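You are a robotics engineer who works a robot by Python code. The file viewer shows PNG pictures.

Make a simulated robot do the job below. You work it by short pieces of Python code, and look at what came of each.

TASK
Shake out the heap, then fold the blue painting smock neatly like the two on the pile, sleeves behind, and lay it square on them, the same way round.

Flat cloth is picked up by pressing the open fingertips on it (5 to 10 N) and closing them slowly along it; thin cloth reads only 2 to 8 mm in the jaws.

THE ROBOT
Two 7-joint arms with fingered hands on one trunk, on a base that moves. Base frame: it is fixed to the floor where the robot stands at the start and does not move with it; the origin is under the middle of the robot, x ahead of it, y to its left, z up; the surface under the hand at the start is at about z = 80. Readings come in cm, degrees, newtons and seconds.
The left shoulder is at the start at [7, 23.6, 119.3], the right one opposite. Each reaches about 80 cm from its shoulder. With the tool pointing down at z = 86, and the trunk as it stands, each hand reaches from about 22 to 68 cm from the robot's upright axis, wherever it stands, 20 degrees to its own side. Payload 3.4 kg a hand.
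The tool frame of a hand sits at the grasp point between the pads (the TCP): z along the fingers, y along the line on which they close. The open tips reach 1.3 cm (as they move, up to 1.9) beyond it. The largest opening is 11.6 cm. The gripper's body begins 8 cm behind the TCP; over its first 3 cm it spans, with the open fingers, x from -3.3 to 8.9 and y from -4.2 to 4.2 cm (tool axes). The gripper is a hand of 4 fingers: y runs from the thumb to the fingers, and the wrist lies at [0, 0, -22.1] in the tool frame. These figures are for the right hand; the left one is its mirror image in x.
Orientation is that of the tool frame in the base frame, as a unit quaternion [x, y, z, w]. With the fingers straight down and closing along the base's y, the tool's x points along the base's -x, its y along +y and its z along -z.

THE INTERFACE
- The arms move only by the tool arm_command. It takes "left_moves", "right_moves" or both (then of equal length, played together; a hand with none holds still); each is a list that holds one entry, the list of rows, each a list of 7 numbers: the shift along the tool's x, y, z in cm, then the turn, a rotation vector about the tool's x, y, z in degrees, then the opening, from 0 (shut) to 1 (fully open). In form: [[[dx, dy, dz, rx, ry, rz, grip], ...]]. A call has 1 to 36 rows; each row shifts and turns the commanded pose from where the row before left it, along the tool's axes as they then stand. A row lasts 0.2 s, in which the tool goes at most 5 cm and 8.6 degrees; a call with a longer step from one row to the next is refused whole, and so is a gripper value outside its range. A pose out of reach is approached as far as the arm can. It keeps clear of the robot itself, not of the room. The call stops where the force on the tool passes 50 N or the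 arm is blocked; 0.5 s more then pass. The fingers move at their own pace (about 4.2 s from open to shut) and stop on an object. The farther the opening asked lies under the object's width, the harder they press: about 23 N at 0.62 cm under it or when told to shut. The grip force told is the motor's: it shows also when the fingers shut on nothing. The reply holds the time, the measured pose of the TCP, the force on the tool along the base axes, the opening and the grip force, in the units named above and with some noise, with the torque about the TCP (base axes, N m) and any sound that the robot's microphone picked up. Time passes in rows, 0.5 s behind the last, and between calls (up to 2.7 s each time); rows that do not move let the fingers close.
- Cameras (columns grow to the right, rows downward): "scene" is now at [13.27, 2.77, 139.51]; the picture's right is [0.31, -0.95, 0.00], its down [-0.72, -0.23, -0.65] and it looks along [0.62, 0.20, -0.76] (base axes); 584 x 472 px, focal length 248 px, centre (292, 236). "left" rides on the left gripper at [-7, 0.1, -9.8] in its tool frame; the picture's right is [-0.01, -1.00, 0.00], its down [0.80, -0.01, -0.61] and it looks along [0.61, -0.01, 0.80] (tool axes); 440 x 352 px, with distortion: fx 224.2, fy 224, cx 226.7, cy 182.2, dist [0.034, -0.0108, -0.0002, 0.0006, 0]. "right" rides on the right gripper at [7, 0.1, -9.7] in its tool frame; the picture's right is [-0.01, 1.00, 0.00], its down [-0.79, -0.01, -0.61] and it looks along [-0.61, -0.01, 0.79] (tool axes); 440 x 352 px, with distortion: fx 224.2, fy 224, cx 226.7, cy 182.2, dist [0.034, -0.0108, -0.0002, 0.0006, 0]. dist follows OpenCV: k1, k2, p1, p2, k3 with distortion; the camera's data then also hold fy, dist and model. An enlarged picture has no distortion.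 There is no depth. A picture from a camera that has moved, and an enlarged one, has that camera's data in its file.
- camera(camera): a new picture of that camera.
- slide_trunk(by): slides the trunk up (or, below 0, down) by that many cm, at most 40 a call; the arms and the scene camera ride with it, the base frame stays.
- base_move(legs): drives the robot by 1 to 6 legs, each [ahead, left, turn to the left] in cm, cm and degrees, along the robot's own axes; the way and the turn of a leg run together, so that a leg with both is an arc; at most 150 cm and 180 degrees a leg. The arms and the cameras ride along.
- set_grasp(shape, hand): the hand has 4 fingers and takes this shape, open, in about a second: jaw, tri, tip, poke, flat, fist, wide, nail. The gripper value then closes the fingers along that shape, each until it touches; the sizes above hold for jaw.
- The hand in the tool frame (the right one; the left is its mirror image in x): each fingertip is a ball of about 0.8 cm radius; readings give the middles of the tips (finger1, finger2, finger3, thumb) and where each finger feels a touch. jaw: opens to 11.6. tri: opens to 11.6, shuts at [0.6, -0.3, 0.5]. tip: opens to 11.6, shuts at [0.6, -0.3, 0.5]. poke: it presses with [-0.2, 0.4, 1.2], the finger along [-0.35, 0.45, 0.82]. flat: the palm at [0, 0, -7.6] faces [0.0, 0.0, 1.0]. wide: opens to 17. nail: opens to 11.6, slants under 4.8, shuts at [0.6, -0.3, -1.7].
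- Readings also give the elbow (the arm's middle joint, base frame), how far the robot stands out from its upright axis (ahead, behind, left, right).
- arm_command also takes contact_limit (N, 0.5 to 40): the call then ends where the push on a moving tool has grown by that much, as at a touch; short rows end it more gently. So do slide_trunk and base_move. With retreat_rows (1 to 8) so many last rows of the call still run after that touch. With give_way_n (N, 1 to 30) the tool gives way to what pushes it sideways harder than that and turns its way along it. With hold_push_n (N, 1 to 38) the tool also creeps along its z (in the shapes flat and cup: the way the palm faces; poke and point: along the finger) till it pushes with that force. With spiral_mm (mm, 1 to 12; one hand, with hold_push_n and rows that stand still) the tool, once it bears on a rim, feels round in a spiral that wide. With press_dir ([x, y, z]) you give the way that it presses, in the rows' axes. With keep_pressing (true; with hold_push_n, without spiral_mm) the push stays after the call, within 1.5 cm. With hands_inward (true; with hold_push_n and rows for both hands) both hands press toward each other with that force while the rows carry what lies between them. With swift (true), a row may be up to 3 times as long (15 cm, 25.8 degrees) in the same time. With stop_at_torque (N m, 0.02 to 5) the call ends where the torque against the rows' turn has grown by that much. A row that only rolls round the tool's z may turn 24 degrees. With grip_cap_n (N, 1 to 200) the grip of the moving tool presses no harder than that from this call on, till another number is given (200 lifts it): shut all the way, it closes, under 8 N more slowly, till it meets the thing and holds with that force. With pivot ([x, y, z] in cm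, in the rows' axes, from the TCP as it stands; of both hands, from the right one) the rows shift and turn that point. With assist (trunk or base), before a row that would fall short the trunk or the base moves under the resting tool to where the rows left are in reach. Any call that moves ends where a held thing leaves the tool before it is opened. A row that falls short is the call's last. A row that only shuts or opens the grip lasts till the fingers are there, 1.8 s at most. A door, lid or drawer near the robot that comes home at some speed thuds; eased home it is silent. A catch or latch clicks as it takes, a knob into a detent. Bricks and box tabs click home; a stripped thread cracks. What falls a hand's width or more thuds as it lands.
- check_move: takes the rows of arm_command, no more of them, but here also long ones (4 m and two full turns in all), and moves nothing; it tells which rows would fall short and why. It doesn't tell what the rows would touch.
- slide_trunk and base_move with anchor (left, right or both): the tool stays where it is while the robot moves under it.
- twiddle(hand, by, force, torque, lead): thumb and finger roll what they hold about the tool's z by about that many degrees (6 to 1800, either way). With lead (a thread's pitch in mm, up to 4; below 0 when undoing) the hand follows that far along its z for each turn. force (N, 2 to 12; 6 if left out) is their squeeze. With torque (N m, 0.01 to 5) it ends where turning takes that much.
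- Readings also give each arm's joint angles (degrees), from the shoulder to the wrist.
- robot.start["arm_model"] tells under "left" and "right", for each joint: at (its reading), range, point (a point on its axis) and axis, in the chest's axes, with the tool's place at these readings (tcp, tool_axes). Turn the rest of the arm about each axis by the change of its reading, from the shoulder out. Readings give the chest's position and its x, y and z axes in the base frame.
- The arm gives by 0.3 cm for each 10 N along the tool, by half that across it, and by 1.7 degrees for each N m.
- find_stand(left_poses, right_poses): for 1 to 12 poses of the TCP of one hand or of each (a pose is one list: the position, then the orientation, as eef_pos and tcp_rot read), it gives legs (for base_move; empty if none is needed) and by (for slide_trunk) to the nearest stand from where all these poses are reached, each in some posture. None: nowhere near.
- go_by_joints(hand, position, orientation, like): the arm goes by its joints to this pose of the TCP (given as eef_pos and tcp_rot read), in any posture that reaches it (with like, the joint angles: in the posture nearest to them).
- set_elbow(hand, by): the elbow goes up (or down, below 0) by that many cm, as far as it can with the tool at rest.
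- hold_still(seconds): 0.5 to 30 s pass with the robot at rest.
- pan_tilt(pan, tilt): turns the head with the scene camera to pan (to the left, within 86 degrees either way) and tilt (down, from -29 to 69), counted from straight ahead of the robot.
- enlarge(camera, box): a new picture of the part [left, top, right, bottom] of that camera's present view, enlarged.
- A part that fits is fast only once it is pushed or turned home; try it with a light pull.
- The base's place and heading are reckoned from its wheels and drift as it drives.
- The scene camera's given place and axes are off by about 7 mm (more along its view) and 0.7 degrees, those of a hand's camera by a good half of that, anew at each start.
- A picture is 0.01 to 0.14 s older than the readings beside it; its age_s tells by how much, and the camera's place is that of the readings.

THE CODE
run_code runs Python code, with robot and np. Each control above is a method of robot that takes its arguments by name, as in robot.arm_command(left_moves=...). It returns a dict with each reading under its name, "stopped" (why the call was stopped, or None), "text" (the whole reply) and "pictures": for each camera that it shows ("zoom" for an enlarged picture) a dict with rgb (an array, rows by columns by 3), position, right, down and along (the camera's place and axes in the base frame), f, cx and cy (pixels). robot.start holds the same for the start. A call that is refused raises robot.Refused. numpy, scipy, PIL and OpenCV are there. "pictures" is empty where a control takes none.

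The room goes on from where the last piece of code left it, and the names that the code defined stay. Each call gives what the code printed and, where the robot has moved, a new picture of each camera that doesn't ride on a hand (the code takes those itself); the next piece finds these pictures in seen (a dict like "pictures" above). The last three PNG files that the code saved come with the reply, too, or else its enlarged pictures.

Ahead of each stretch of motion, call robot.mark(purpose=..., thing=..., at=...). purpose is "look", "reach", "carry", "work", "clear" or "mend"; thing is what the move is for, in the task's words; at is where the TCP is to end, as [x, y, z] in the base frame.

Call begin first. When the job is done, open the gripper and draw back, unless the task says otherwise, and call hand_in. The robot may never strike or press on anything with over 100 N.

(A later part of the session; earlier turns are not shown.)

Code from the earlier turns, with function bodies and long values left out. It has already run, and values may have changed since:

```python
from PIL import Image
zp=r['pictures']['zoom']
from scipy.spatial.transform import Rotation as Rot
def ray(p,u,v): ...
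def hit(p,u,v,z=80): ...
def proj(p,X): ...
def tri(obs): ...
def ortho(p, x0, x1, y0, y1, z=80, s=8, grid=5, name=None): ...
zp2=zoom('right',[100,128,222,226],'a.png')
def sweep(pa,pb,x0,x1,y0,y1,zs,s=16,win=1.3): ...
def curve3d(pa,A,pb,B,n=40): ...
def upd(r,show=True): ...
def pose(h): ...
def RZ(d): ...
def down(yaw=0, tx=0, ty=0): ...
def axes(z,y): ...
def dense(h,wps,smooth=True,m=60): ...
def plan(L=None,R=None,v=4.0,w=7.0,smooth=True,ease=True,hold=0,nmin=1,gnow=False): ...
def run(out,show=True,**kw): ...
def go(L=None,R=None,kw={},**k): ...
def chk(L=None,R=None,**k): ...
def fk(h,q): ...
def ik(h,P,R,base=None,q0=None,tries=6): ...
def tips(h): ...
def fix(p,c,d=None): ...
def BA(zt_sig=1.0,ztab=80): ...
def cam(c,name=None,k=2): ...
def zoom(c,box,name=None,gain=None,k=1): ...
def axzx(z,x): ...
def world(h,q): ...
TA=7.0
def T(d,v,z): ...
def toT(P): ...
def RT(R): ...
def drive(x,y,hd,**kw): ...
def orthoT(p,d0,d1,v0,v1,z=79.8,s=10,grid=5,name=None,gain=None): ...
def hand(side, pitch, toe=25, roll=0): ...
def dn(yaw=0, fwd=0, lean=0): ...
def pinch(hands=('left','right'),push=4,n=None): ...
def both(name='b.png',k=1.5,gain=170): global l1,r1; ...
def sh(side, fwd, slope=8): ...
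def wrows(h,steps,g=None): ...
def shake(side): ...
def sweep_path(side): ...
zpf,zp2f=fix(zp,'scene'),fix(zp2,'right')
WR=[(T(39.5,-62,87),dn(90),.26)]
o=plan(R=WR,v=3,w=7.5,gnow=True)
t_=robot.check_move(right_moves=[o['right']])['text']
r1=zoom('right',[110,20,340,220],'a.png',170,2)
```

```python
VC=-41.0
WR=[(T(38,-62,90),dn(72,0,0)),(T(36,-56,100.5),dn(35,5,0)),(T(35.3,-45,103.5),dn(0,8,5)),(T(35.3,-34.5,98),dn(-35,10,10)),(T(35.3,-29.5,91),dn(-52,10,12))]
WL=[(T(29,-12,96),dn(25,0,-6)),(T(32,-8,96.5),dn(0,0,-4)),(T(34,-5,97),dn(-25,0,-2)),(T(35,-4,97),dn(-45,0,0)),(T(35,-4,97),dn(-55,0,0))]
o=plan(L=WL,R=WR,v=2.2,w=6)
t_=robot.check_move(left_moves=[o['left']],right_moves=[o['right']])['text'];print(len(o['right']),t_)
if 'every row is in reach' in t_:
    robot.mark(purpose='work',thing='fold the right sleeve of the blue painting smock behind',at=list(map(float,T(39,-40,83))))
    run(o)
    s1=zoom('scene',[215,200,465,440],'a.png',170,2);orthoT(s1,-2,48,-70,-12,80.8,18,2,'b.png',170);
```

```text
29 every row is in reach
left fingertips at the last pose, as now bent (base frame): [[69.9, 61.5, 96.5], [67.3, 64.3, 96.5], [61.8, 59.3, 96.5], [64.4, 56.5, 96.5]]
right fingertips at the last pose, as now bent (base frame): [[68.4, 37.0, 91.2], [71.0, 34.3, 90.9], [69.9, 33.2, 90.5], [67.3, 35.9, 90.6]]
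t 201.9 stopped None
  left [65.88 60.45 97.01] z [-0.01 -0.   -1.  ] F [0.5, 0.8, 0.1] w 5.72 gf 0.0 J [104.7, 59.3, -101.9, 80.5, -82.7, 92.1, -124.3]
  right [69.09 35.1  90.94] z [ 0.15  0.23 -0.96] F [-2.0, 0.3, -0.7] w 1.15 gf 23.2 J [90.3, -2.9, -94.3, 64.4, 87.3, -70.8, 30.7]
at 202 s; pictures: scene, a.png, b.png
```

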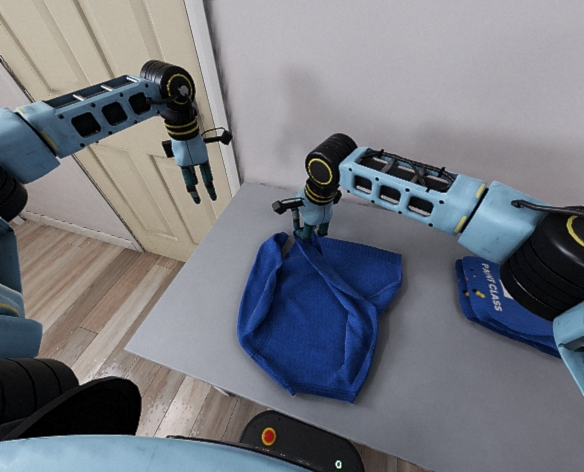

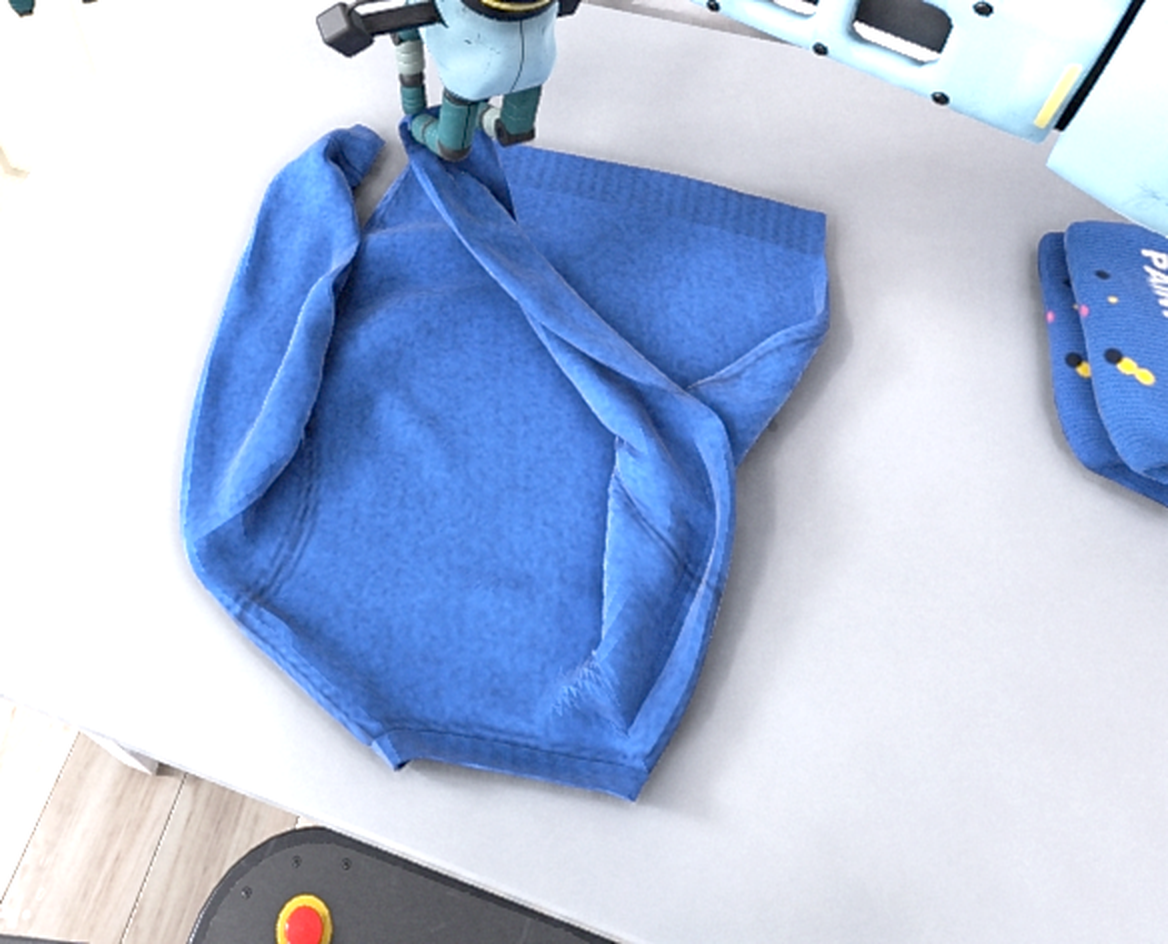

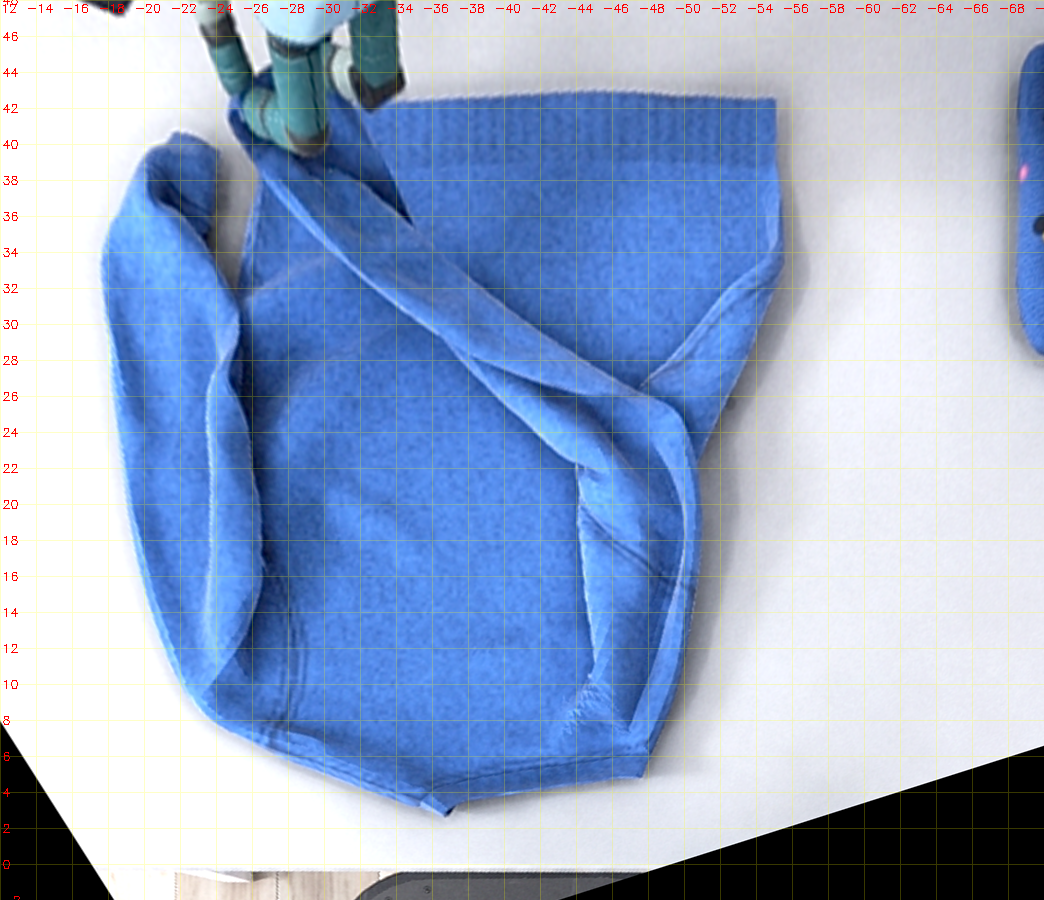

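```python
WR=[(T(35.5,-38,95),dn(-20,8,8)),(T(36,-50,95),dn(30,4,0)),(T(36.5,-60,89),dn(75,0,0))]
WL=[(T(25,-12,97),dn(-42,0,-4),.35),(T(16,-30,95),dn(-25,-3,-6),.3),(T(14,-48,88.5),dn(-12,-3,-6),.3)]
o=plan(L=WL,R=WR,v=3,w=6.5)
t_=robot.check_move(left_moves=[o['left']],right_moves=[o['right']])['text'];print(len(o['right']),t_)
if 'every row is in reach' in t_:
    robot.mark(purpose='mend',thing='right shoulder of the blue painting smock',at=list(map(float,T(14,-49,82))))
    run(o)
    s1=zoom('scene',[215,200,465,440],'a.png',170,2);l1=cam('left','b.png',2);orthoT(l1,-2,26,-62,-34,81.2,32,2,'c.png',150);
```

```text
22 every row is in reach
left fingertips at the last pose, as now bent (base frame): [[52.3, 17.7, 87.4], [48.6, 18.1, 87.5], [47.9, 10.8, 88.3], [51.6, 10.4, 88.2]]
right fingertips at the last pose, as now bent (base frame): [[73.0, 3.3, 88.8], [73.5, 7.1, 88.8], [75.1, 6.8, 88.8], [74.5, 3.2, 88.8]]
t 207.8 stopped None
  left [50.19 14.35 88.29] z [-0.04 -0.1  -0.99] F [0.2, 0.4, 0.4] w 3.56 gf 0.1 J [97.4, 10.6, -103.1, 111.3, -85.6, 70.5, -3.4]
  right [74.07  5.11 88.94] z [-0.  0. -1.] F [2.4, -0.2, -0.1] w 1.12 gf 22.6 J [90.0, 36.7, -95.6, 82.5, 90.7, -84.4, -118.8]
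at 208 s; pictures: scene, a.png, b.png, c.png
```

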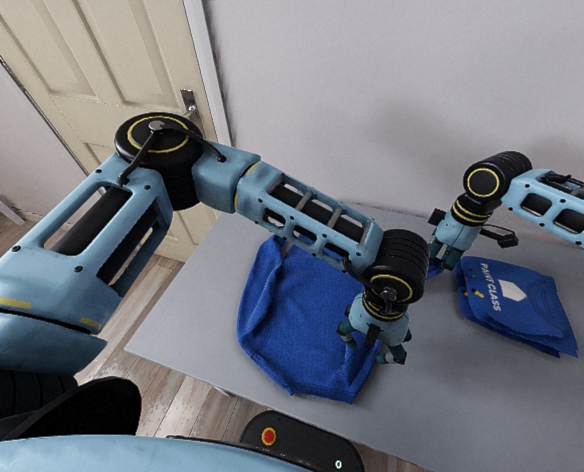

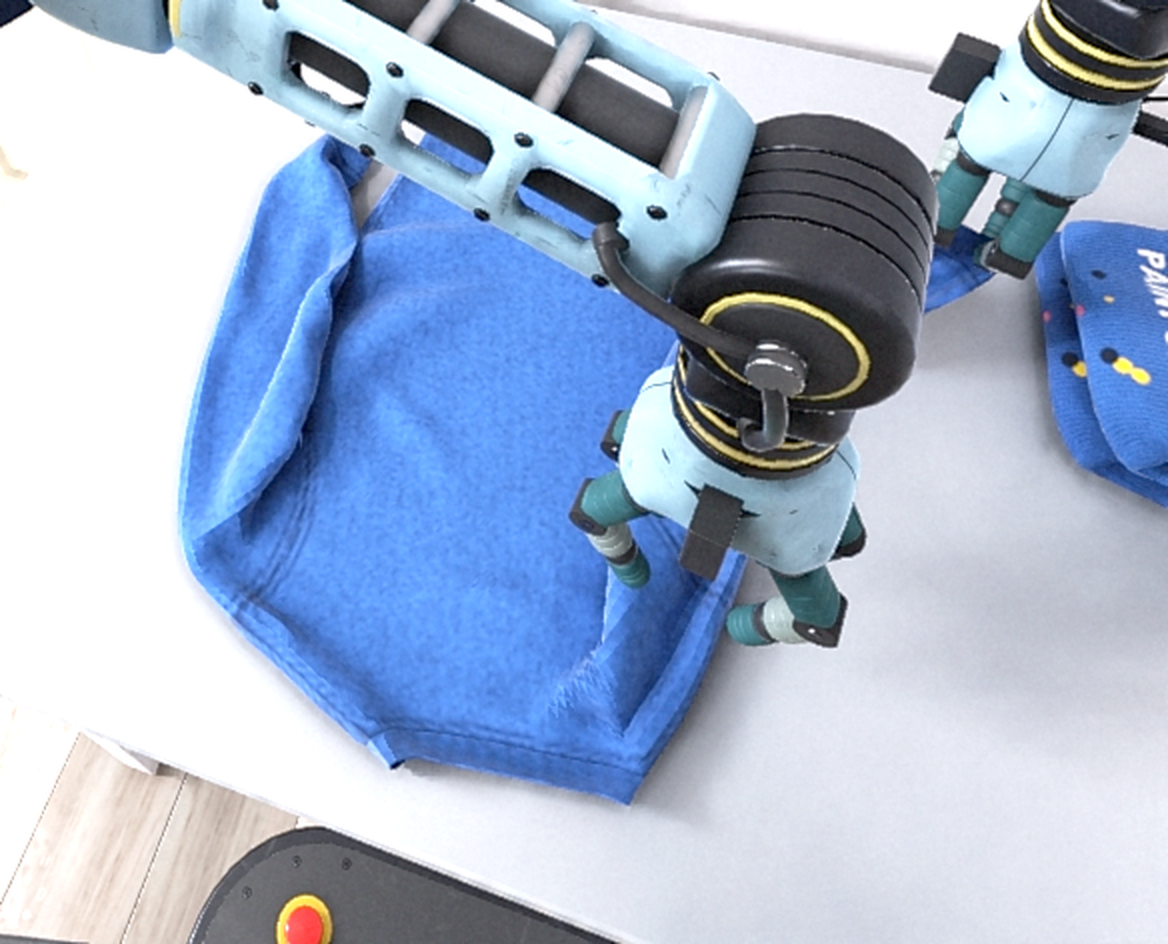

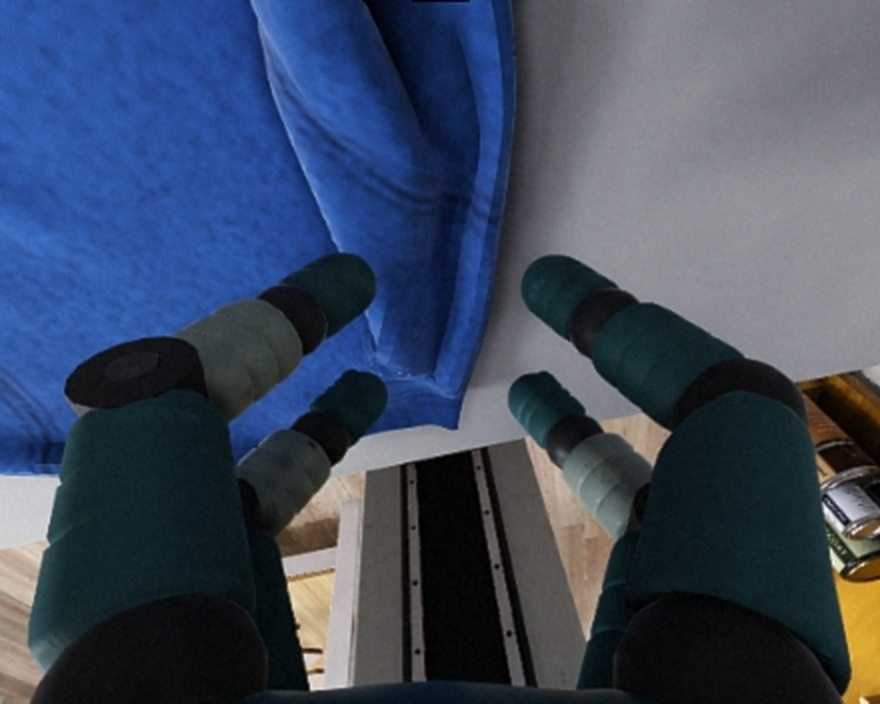

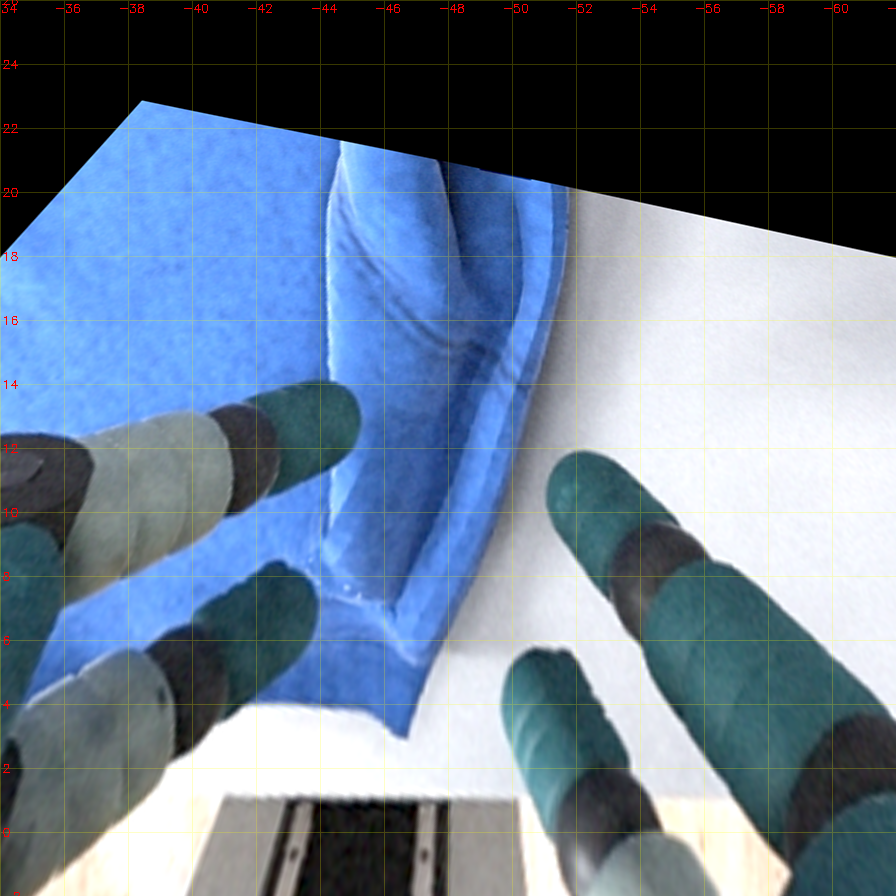

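```python
l2=zoom('left',[150,20,310,230],'a.png',140,2);s2=zoom('scene',[325,335,395,410],'b.png',150,2)
for A_,B_ in [((498,221),(728,592)),((458,429),(629,803)),((437,375),(626,732))]:
    X,e=tri([(l1,A_[0]/2,A_[1]/2),(s1,B_[0]/2,B_[1]/2)]);print(toT(X),e)
```

```text
[ 14.6  -50.49  83.14] [0.2, 0.2]
[  4.39 -47.16  82.67] [0.23, 0.23]
[  7.31 -46.79  81.71] [0.18, 0.18]
at 208 s; pictures: a.png, b.png
```

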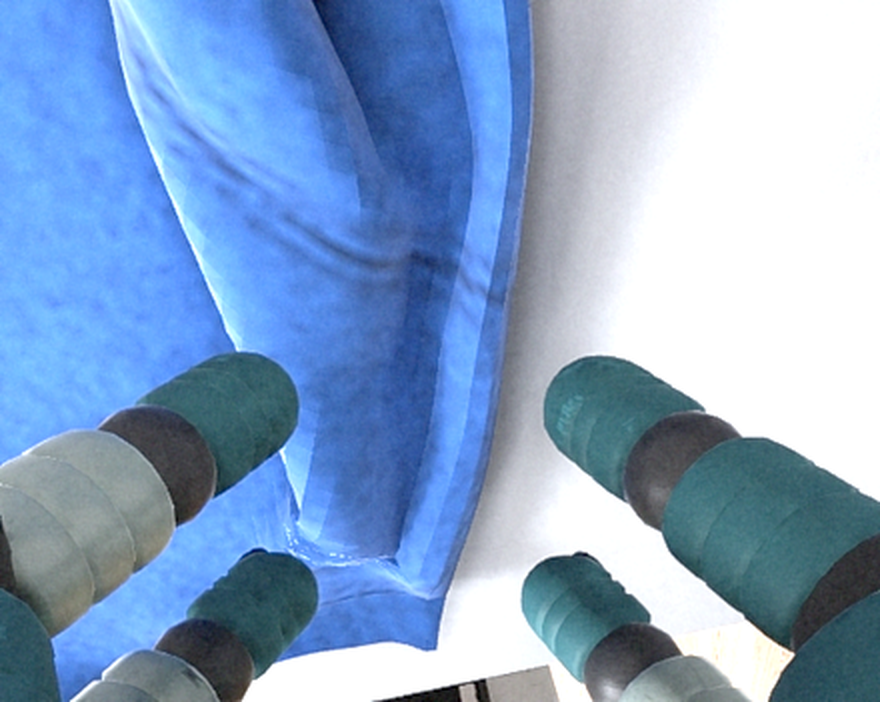

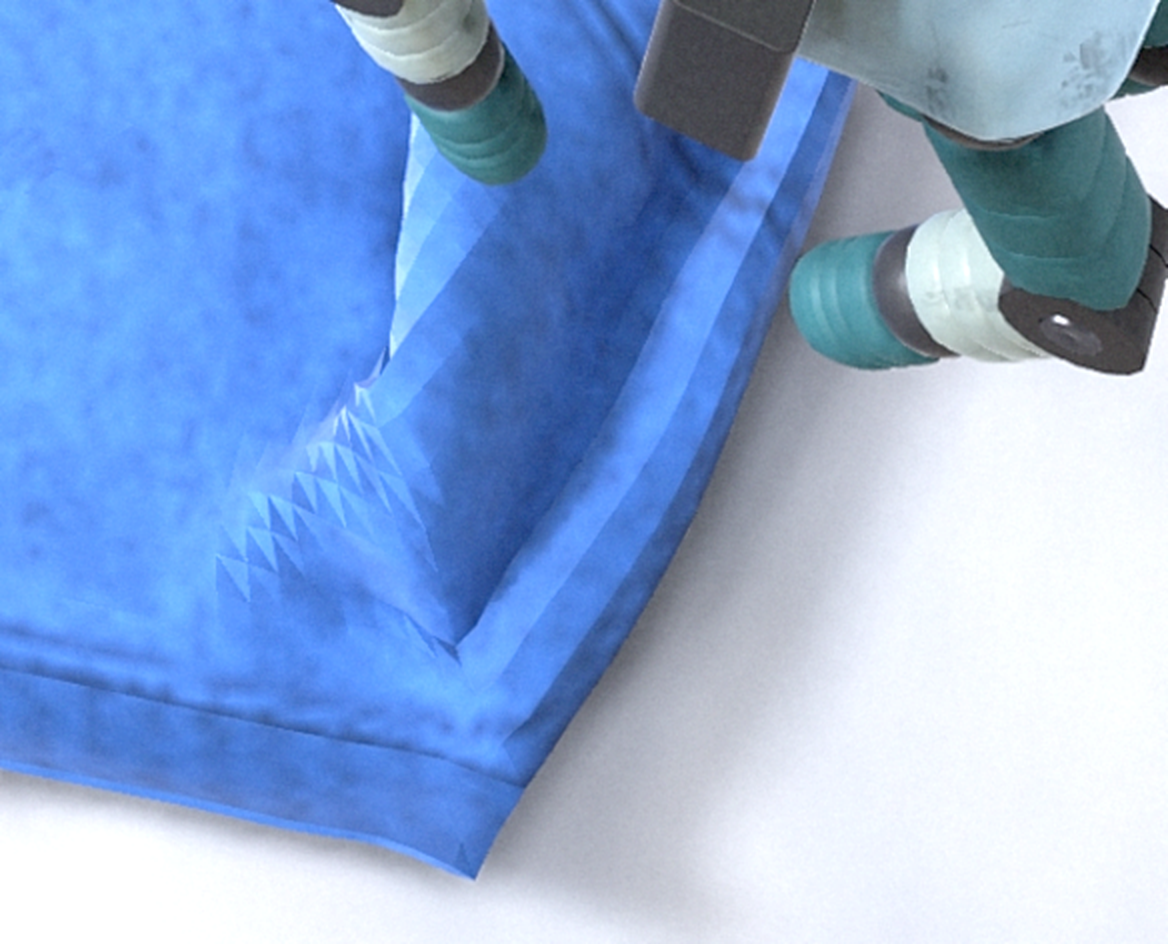

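```python
RLs=dn(-16,0,0)*Rot.from_euler('x',0,degrees=True)
RLs=RT(RZ(-16)*Rot.from_euler('x',16,degrees=True)*down(0))
zz=RLs.as_matrix()[:,2];Ts=T(14.9,-49.7,82.25)-.5*zz
print(toT(RLs.apply([[1.9,2.3,.5],[-1.9,2.3,.5],[-1.9,-2.3,.5],[1.9,-2.3,.5]])+Ts))
W=[(Ts+RZ(TA).apply([0,-.6,3]),RLs,.26),(Ts,RLs,.26)]
o=plan(L=W,v=1.8,w=6,gnow=True)
t_=robot.check_move(left_moves=[o['left']])['text'];print(t_)
if 'every row is in reach' in t_:
    run(o);l2=zoom('left',[110,20,340,220],'a.png',140,2)
```

```text
[[ 13.68 -47.05  82.88]
 [ 17.34 -48.1   82.88]
 [ 16.12 -52.35  81.62]
 [ 12.46 -51.3   81.62]]
every row is in reach
left fingertips at the last pose, as now bent (base frame): [[53.6, 14.8, 83.0], [49.9, 15.4, 83.0], [49.1, 10.4, 81.6], [52.9, 9.8, 81.6]]
t 210.0 stopped None
  left [51.41 12.49 82.78] z [ 0.05  0.27 -0.96] F [-0.4, -0.4, 0.8] w 2.84 gf 0.0 J [95.4, -13.9, -112.0, 89.2, -85.7, 82.6, -4.7]
  right [74.06  5.06 88.96] z [-0.  0. -1.] F [2.2, -0.1, -0.1] w 1.12 gf 23.0 J [90.0, 36.7, -95.6, 82.5, 90.7, -84.4, -118.8]
at 210 s; pictures: scene, a.png
```

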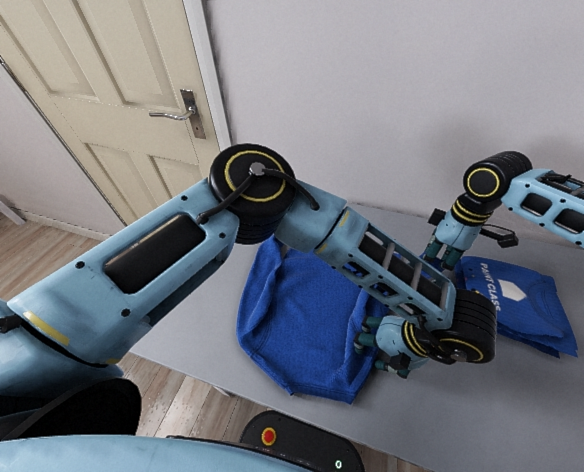

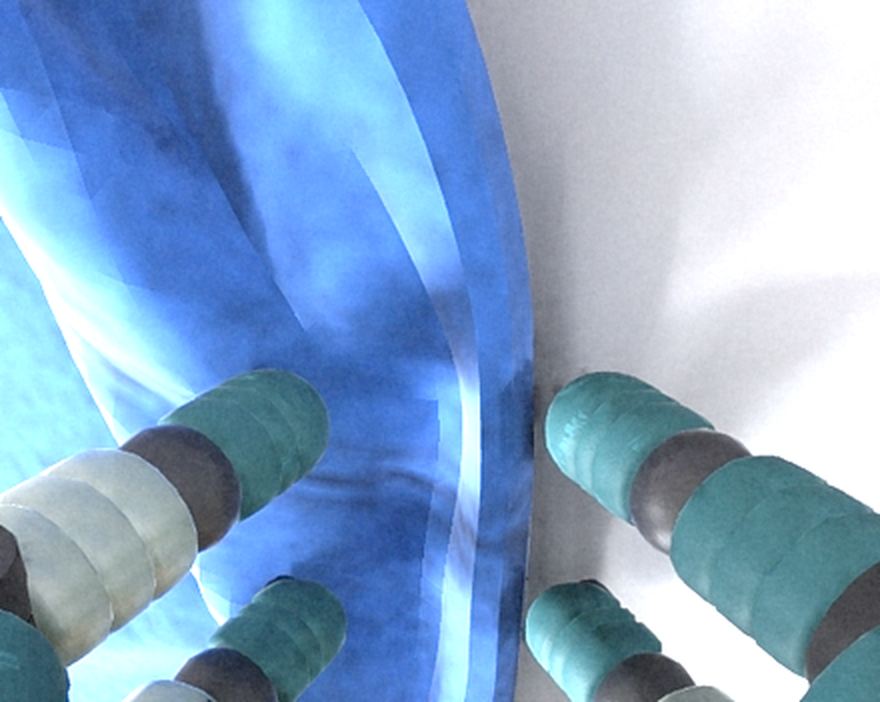

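```python
run({'left':[[0,0,0,0,0,0,0.]]*2});l2=zoom('left',[110,20,340,220],'b.png',140,2)
WL=[(T(11,-53.5,84),dn(-35,-4,6)),(T(5,-54.8,83.3),dn(-62,-8,0))]
WR=[(T(36.5,-61,87.5),dn(78,0,0)),(T(36,-62,86),dn(80,0,0))]
o=plan(L=WL,R=WR,v=1.5,w=6)
t_=robot.check_move(left_moves=[o['left']],right_moves=[o['right']])['text'];print(len(o['right']),t_)
if 'every row is in reach' in t_:
    run(o)
    s1=zoom('scene',[215,200,465,440],'a.png',170,2);both('c.png')
```

```text
t 212.1 stopped None
  left [51.41 12.5  82.78] z [ 0.05  0.27 -0.96] F [-0.2, -0.1, 1.0] w 0.0 gf 23.3 J [95.4, -13.9, -112.0, 89.2, -85.7, 82.6, -4.7]
  right [74.06  5.06 88.96] z [-0.  0. -1.] F [2.2, -0.3, 0.0] w 1.12 gf 23.0 J [90.0, 36.7, -95.6, 82.5, 90.7, -84.4, -118.8]
11 every row is in reach
left fingertips at the last pose, as now bent (base frame): [[44.0, 5.4, 82.4], [41.5, 8.2, 82.8], [40.7, 7.6, 83.0], [42.9, 4.5, 82.6]]
right fingertips at the last pose, as now bent (base frame): [[73.0, 1.2, 85.8], [73.2, 5.0, 85.8], [74.8, 4.9, 85.8], [74.5, 1.1, 85.8]]
t 216.3 stopped None
  left [42.24  6.34 83.31] z [-0.14 -0.02 -0.99] F [1.8, 1.4, -0.1] w 0.0 gf 22.5 J [89.7, -11.2, -105.5, 99.4, -85.1, 71.9, -43.0]
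  right [73.95  3.02 86.04] z [ 0.  0. -1.] F [2.7, 0.1, 0.4] w 1.12 gf 23.0 J [88.9, 39.5, -98.9, 83.7, 90.2, -80.2, -125.8]
at 218 s; pictures: scene, b.png, a.png, c.png
```

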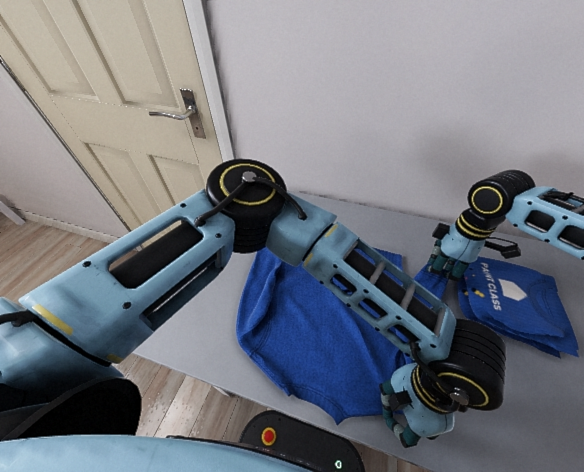

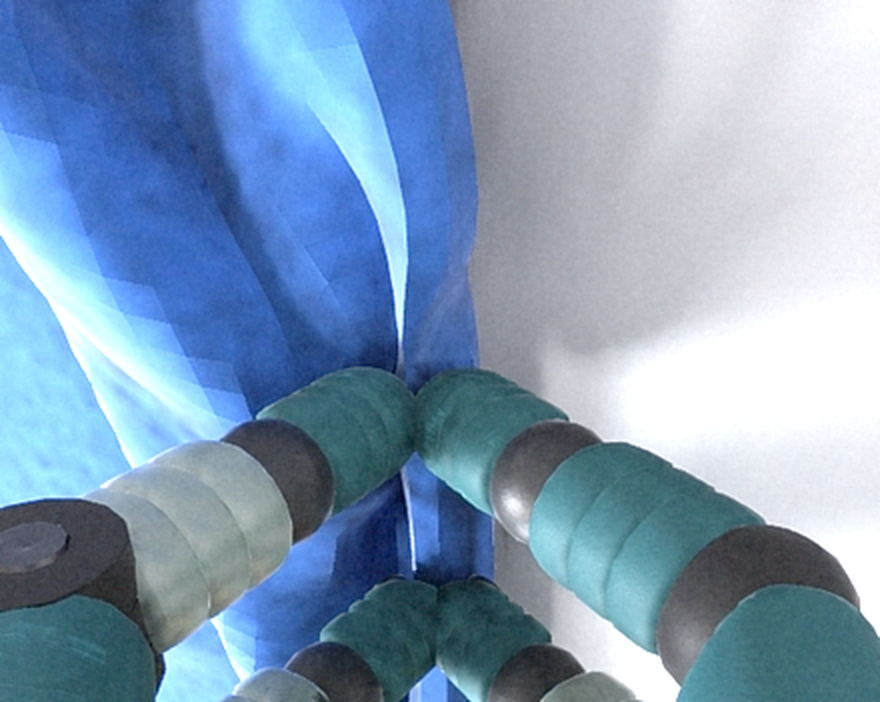

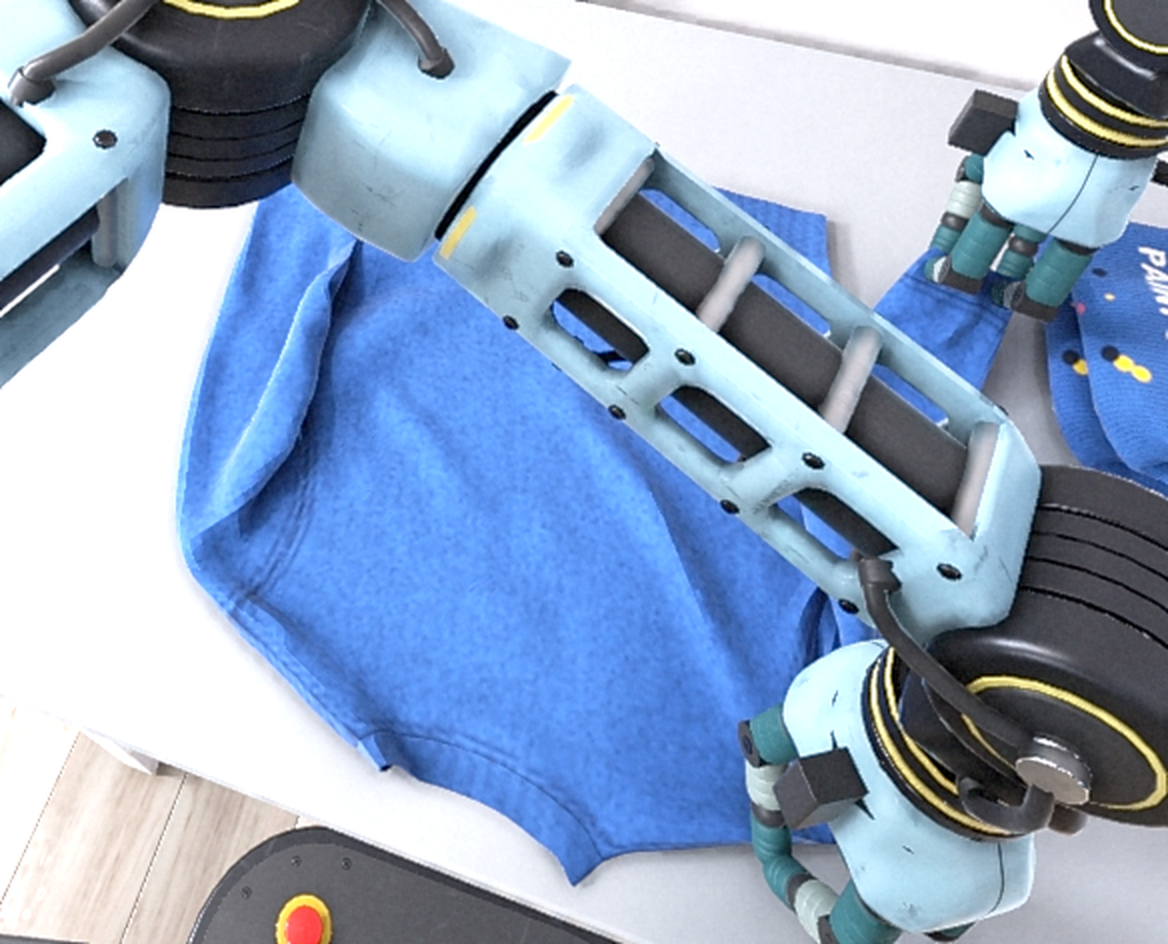

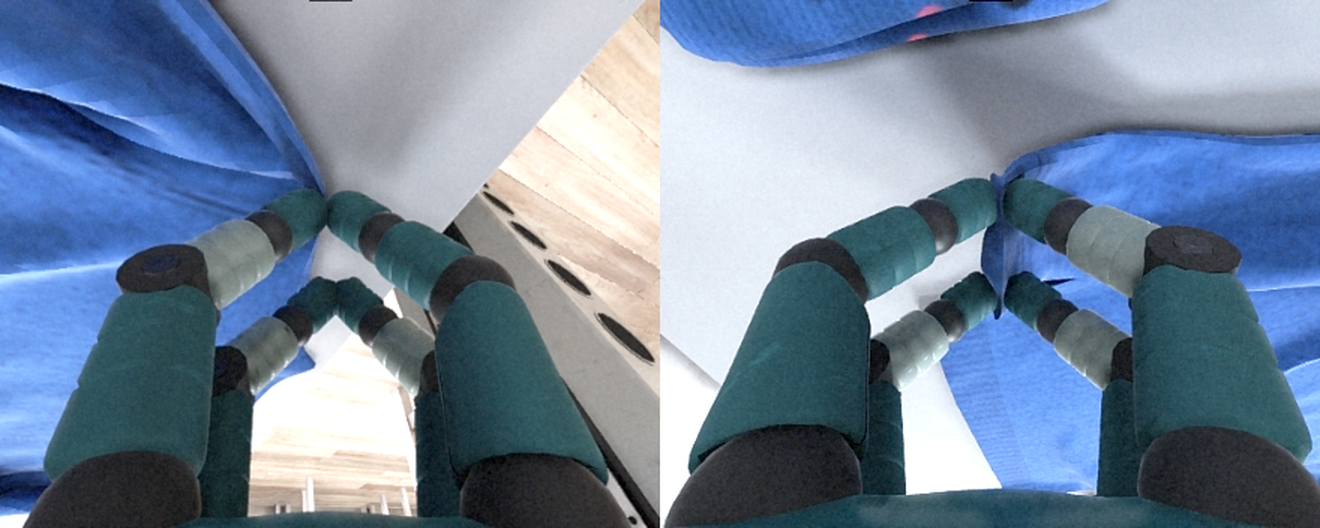

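```python
def at(P,R,x): # TCP that puts the finger pair at tool x onto P
    return np.array(P)-R.apply([x,0,.3])
seq=[((6.2,-55.6,86.0),dn(-40,-8,4)),((6.5,-52.5,88.0),dn(-12,-8,0)),((6.8,-48,87.8),dn(18,-8,-4)),((7,-44.8,85.8),dn(42,-8,-6)),((7,-43.4,83.3),dn(58,-8,-6))]
WL=[(at(T(*p),R,-1.9),R) for p,R in seq]
WR=[(T(37.3,-60.5,90.5),dn(52,0,0)),(T(38.2,-54.5,93.5),dn(18,3,0)),(T(38.6,-47,93),dn(-18,6,3)),(T(39,-42,89),dn(-52,8,5)),(T(39.2,-39.8,83.8),dn(-84,10,5))]
o=plan(L=WL,R=WR,v=1.8,w=6.5)
t_=robot.check_move(left_moves=[o['left']],right_moves=[o['right']])['text'];print(len(o['right']),t_)
if 'every row is in reach' in t_:
    robot.mark(purpose='work',thing='fold the right side and sleeve of the blue painting smock behind',at=list(map(float,T(39.2,-39.8,83.8))))
    run(o)
    s1=zoom('scene',[215,200,465,440],'a.png',170,2);both('c.png');orthoT(s1,-2,48,-70,-12,80.8,18,2,'b.png',170);
```

```text
28 every row is in reach
left fingertips at the last pose, as now bent (base frame): [[41.9, 18.4, 83.1], [40.8, 14.8, 83.7], [41.7, 14.3, 83.7], [43.1, 17.7, 83.0]]
right fingertips at the last pose, as now bent (base frame): [[74.6, 27.5, 83.8], [75.4, 23.8, 83.6], [73.9, 23.5, 83.3], [73.1, 27.2, 83.6]]
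t 228.8 stopped None
  left [42.1  16.35 83.92] z [-0.12 -0.12 -0.99] F [-0.5, -0.5, 0.2] w 0.0 gf 3.0 J [97.9, 11.5, -112.1, 123.9, -89.2, 60.5, 76.8]
  right [74.19 25.57 83.78] z [ 0.16  0.11 -0.98] F [-2.6, 0.1, -0.4] w 1.12 gf 23.3 J [84.5, 5.8, -98.8, 63.5, 82.8, -69.7, 54.3]
at 229 s; pictures: scene, a.png, c.png, b.png
```

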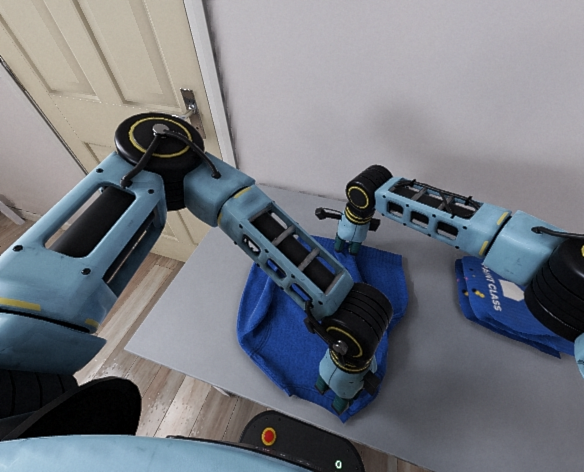

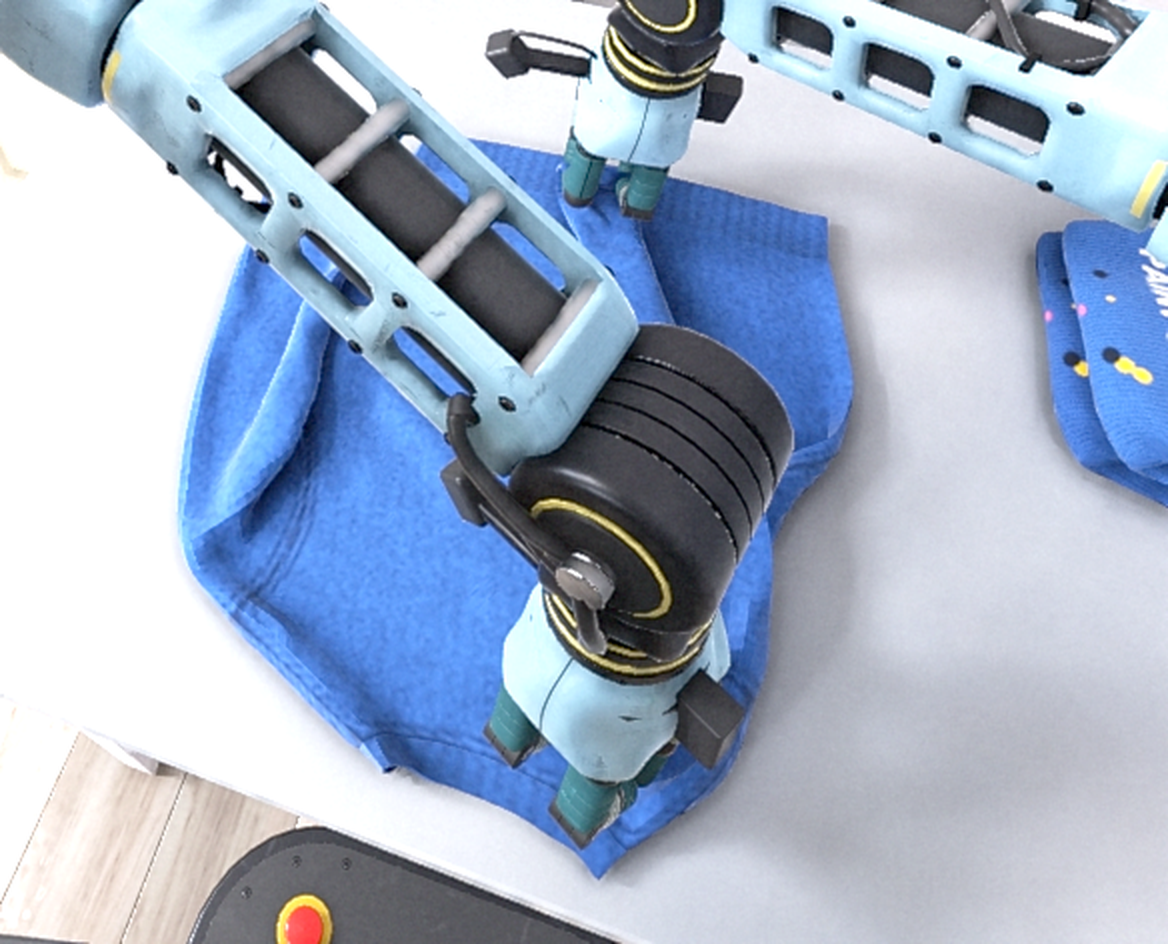

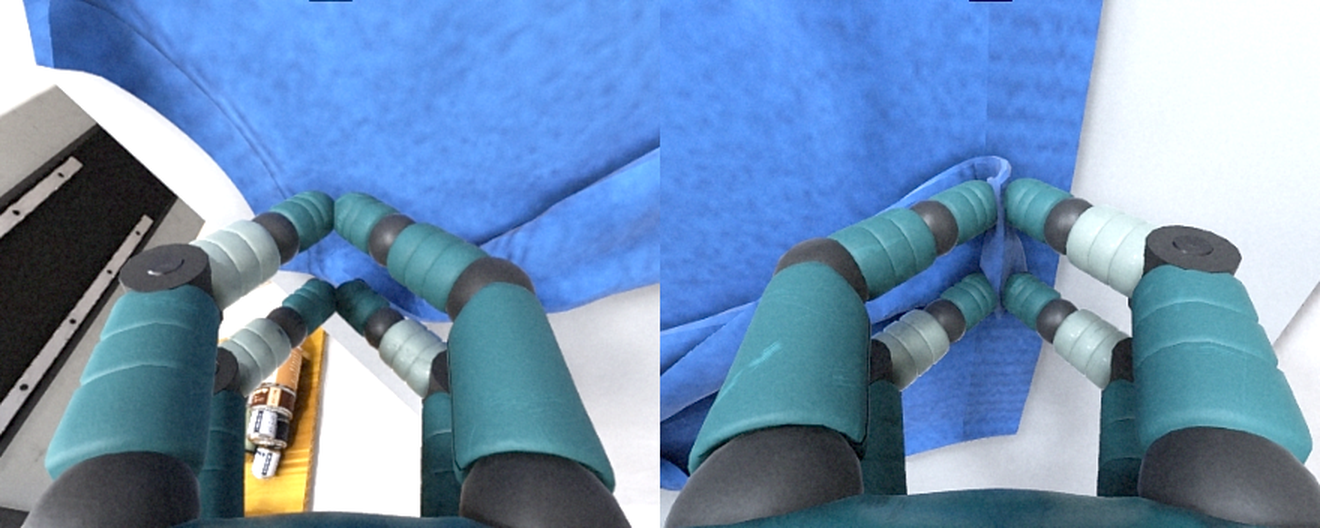

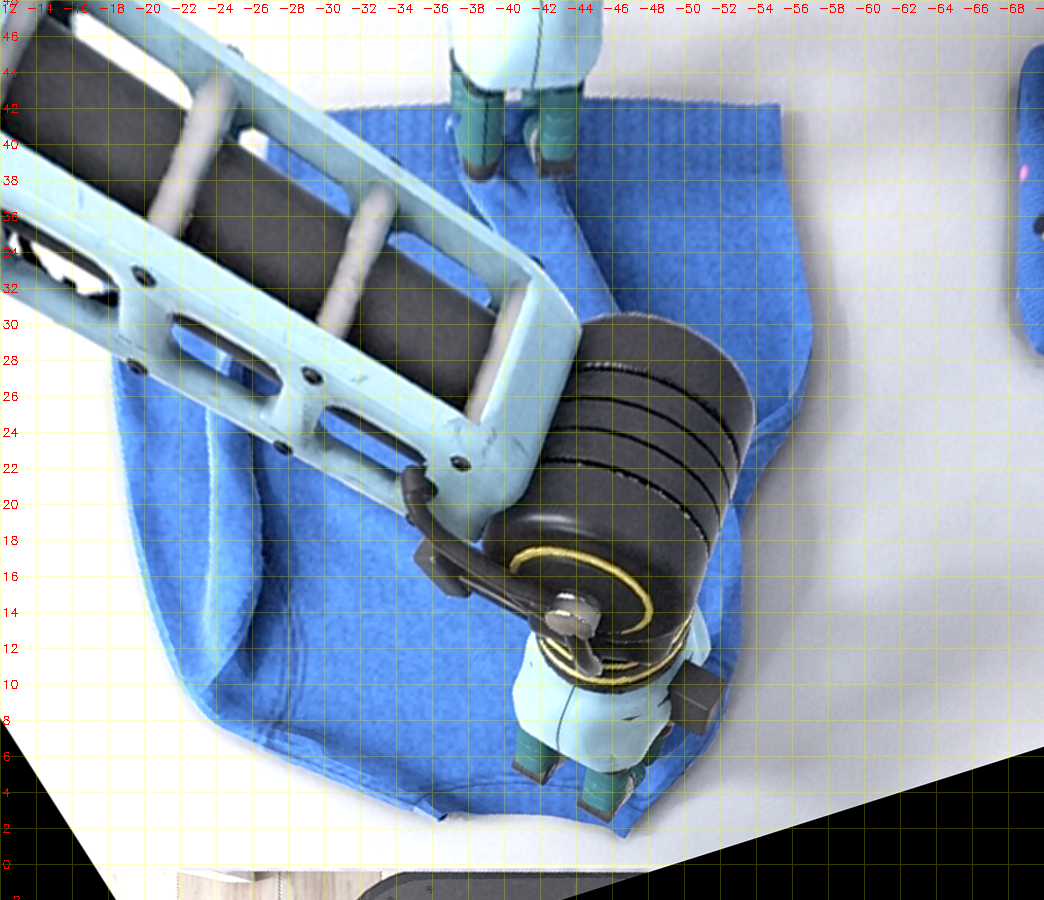

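```python
robot.mark(purpose='mend',thing='right shoulder of the blue painting smock',at=list(map(float,T(9,-51,82))))
WL=[(T(8,-42,90),dn(25,-5,-12),.3),(T(10,-41,92),dn(-5,-3,-16),.3)]
go(L=WL,v=2.5,w=7,gnow=True)
s1=zoom('scene',[290,260,440,440],'a.png',170,2);l1=cam('left','b.png',2);orthoT(l1,-2,26,-62,-34,81.2,32,2,'c.png',150);
```

```text
t 231.8 stopped None
  left [45.5  20.7  92.04] z [-0.02 -0.28 -0.96] F [-0.2, 0.2, 0.2] w 3.46 gf 0.0 J [104.7, 34.1, -104.1, 135.9, -85.4, 61.3, 4.4]
  right [74.18 25.58 83.78] z [ 0.16  0.11 -0.98] F [-2.6, -0.3, -0.1] w 1.12 gf 22.9 J [84.6, 5.8, -98.7, 63.6, 82.8, -69.7, 54.3]
at 232 s; pictures: scene, a.png, b.png, c.png
```

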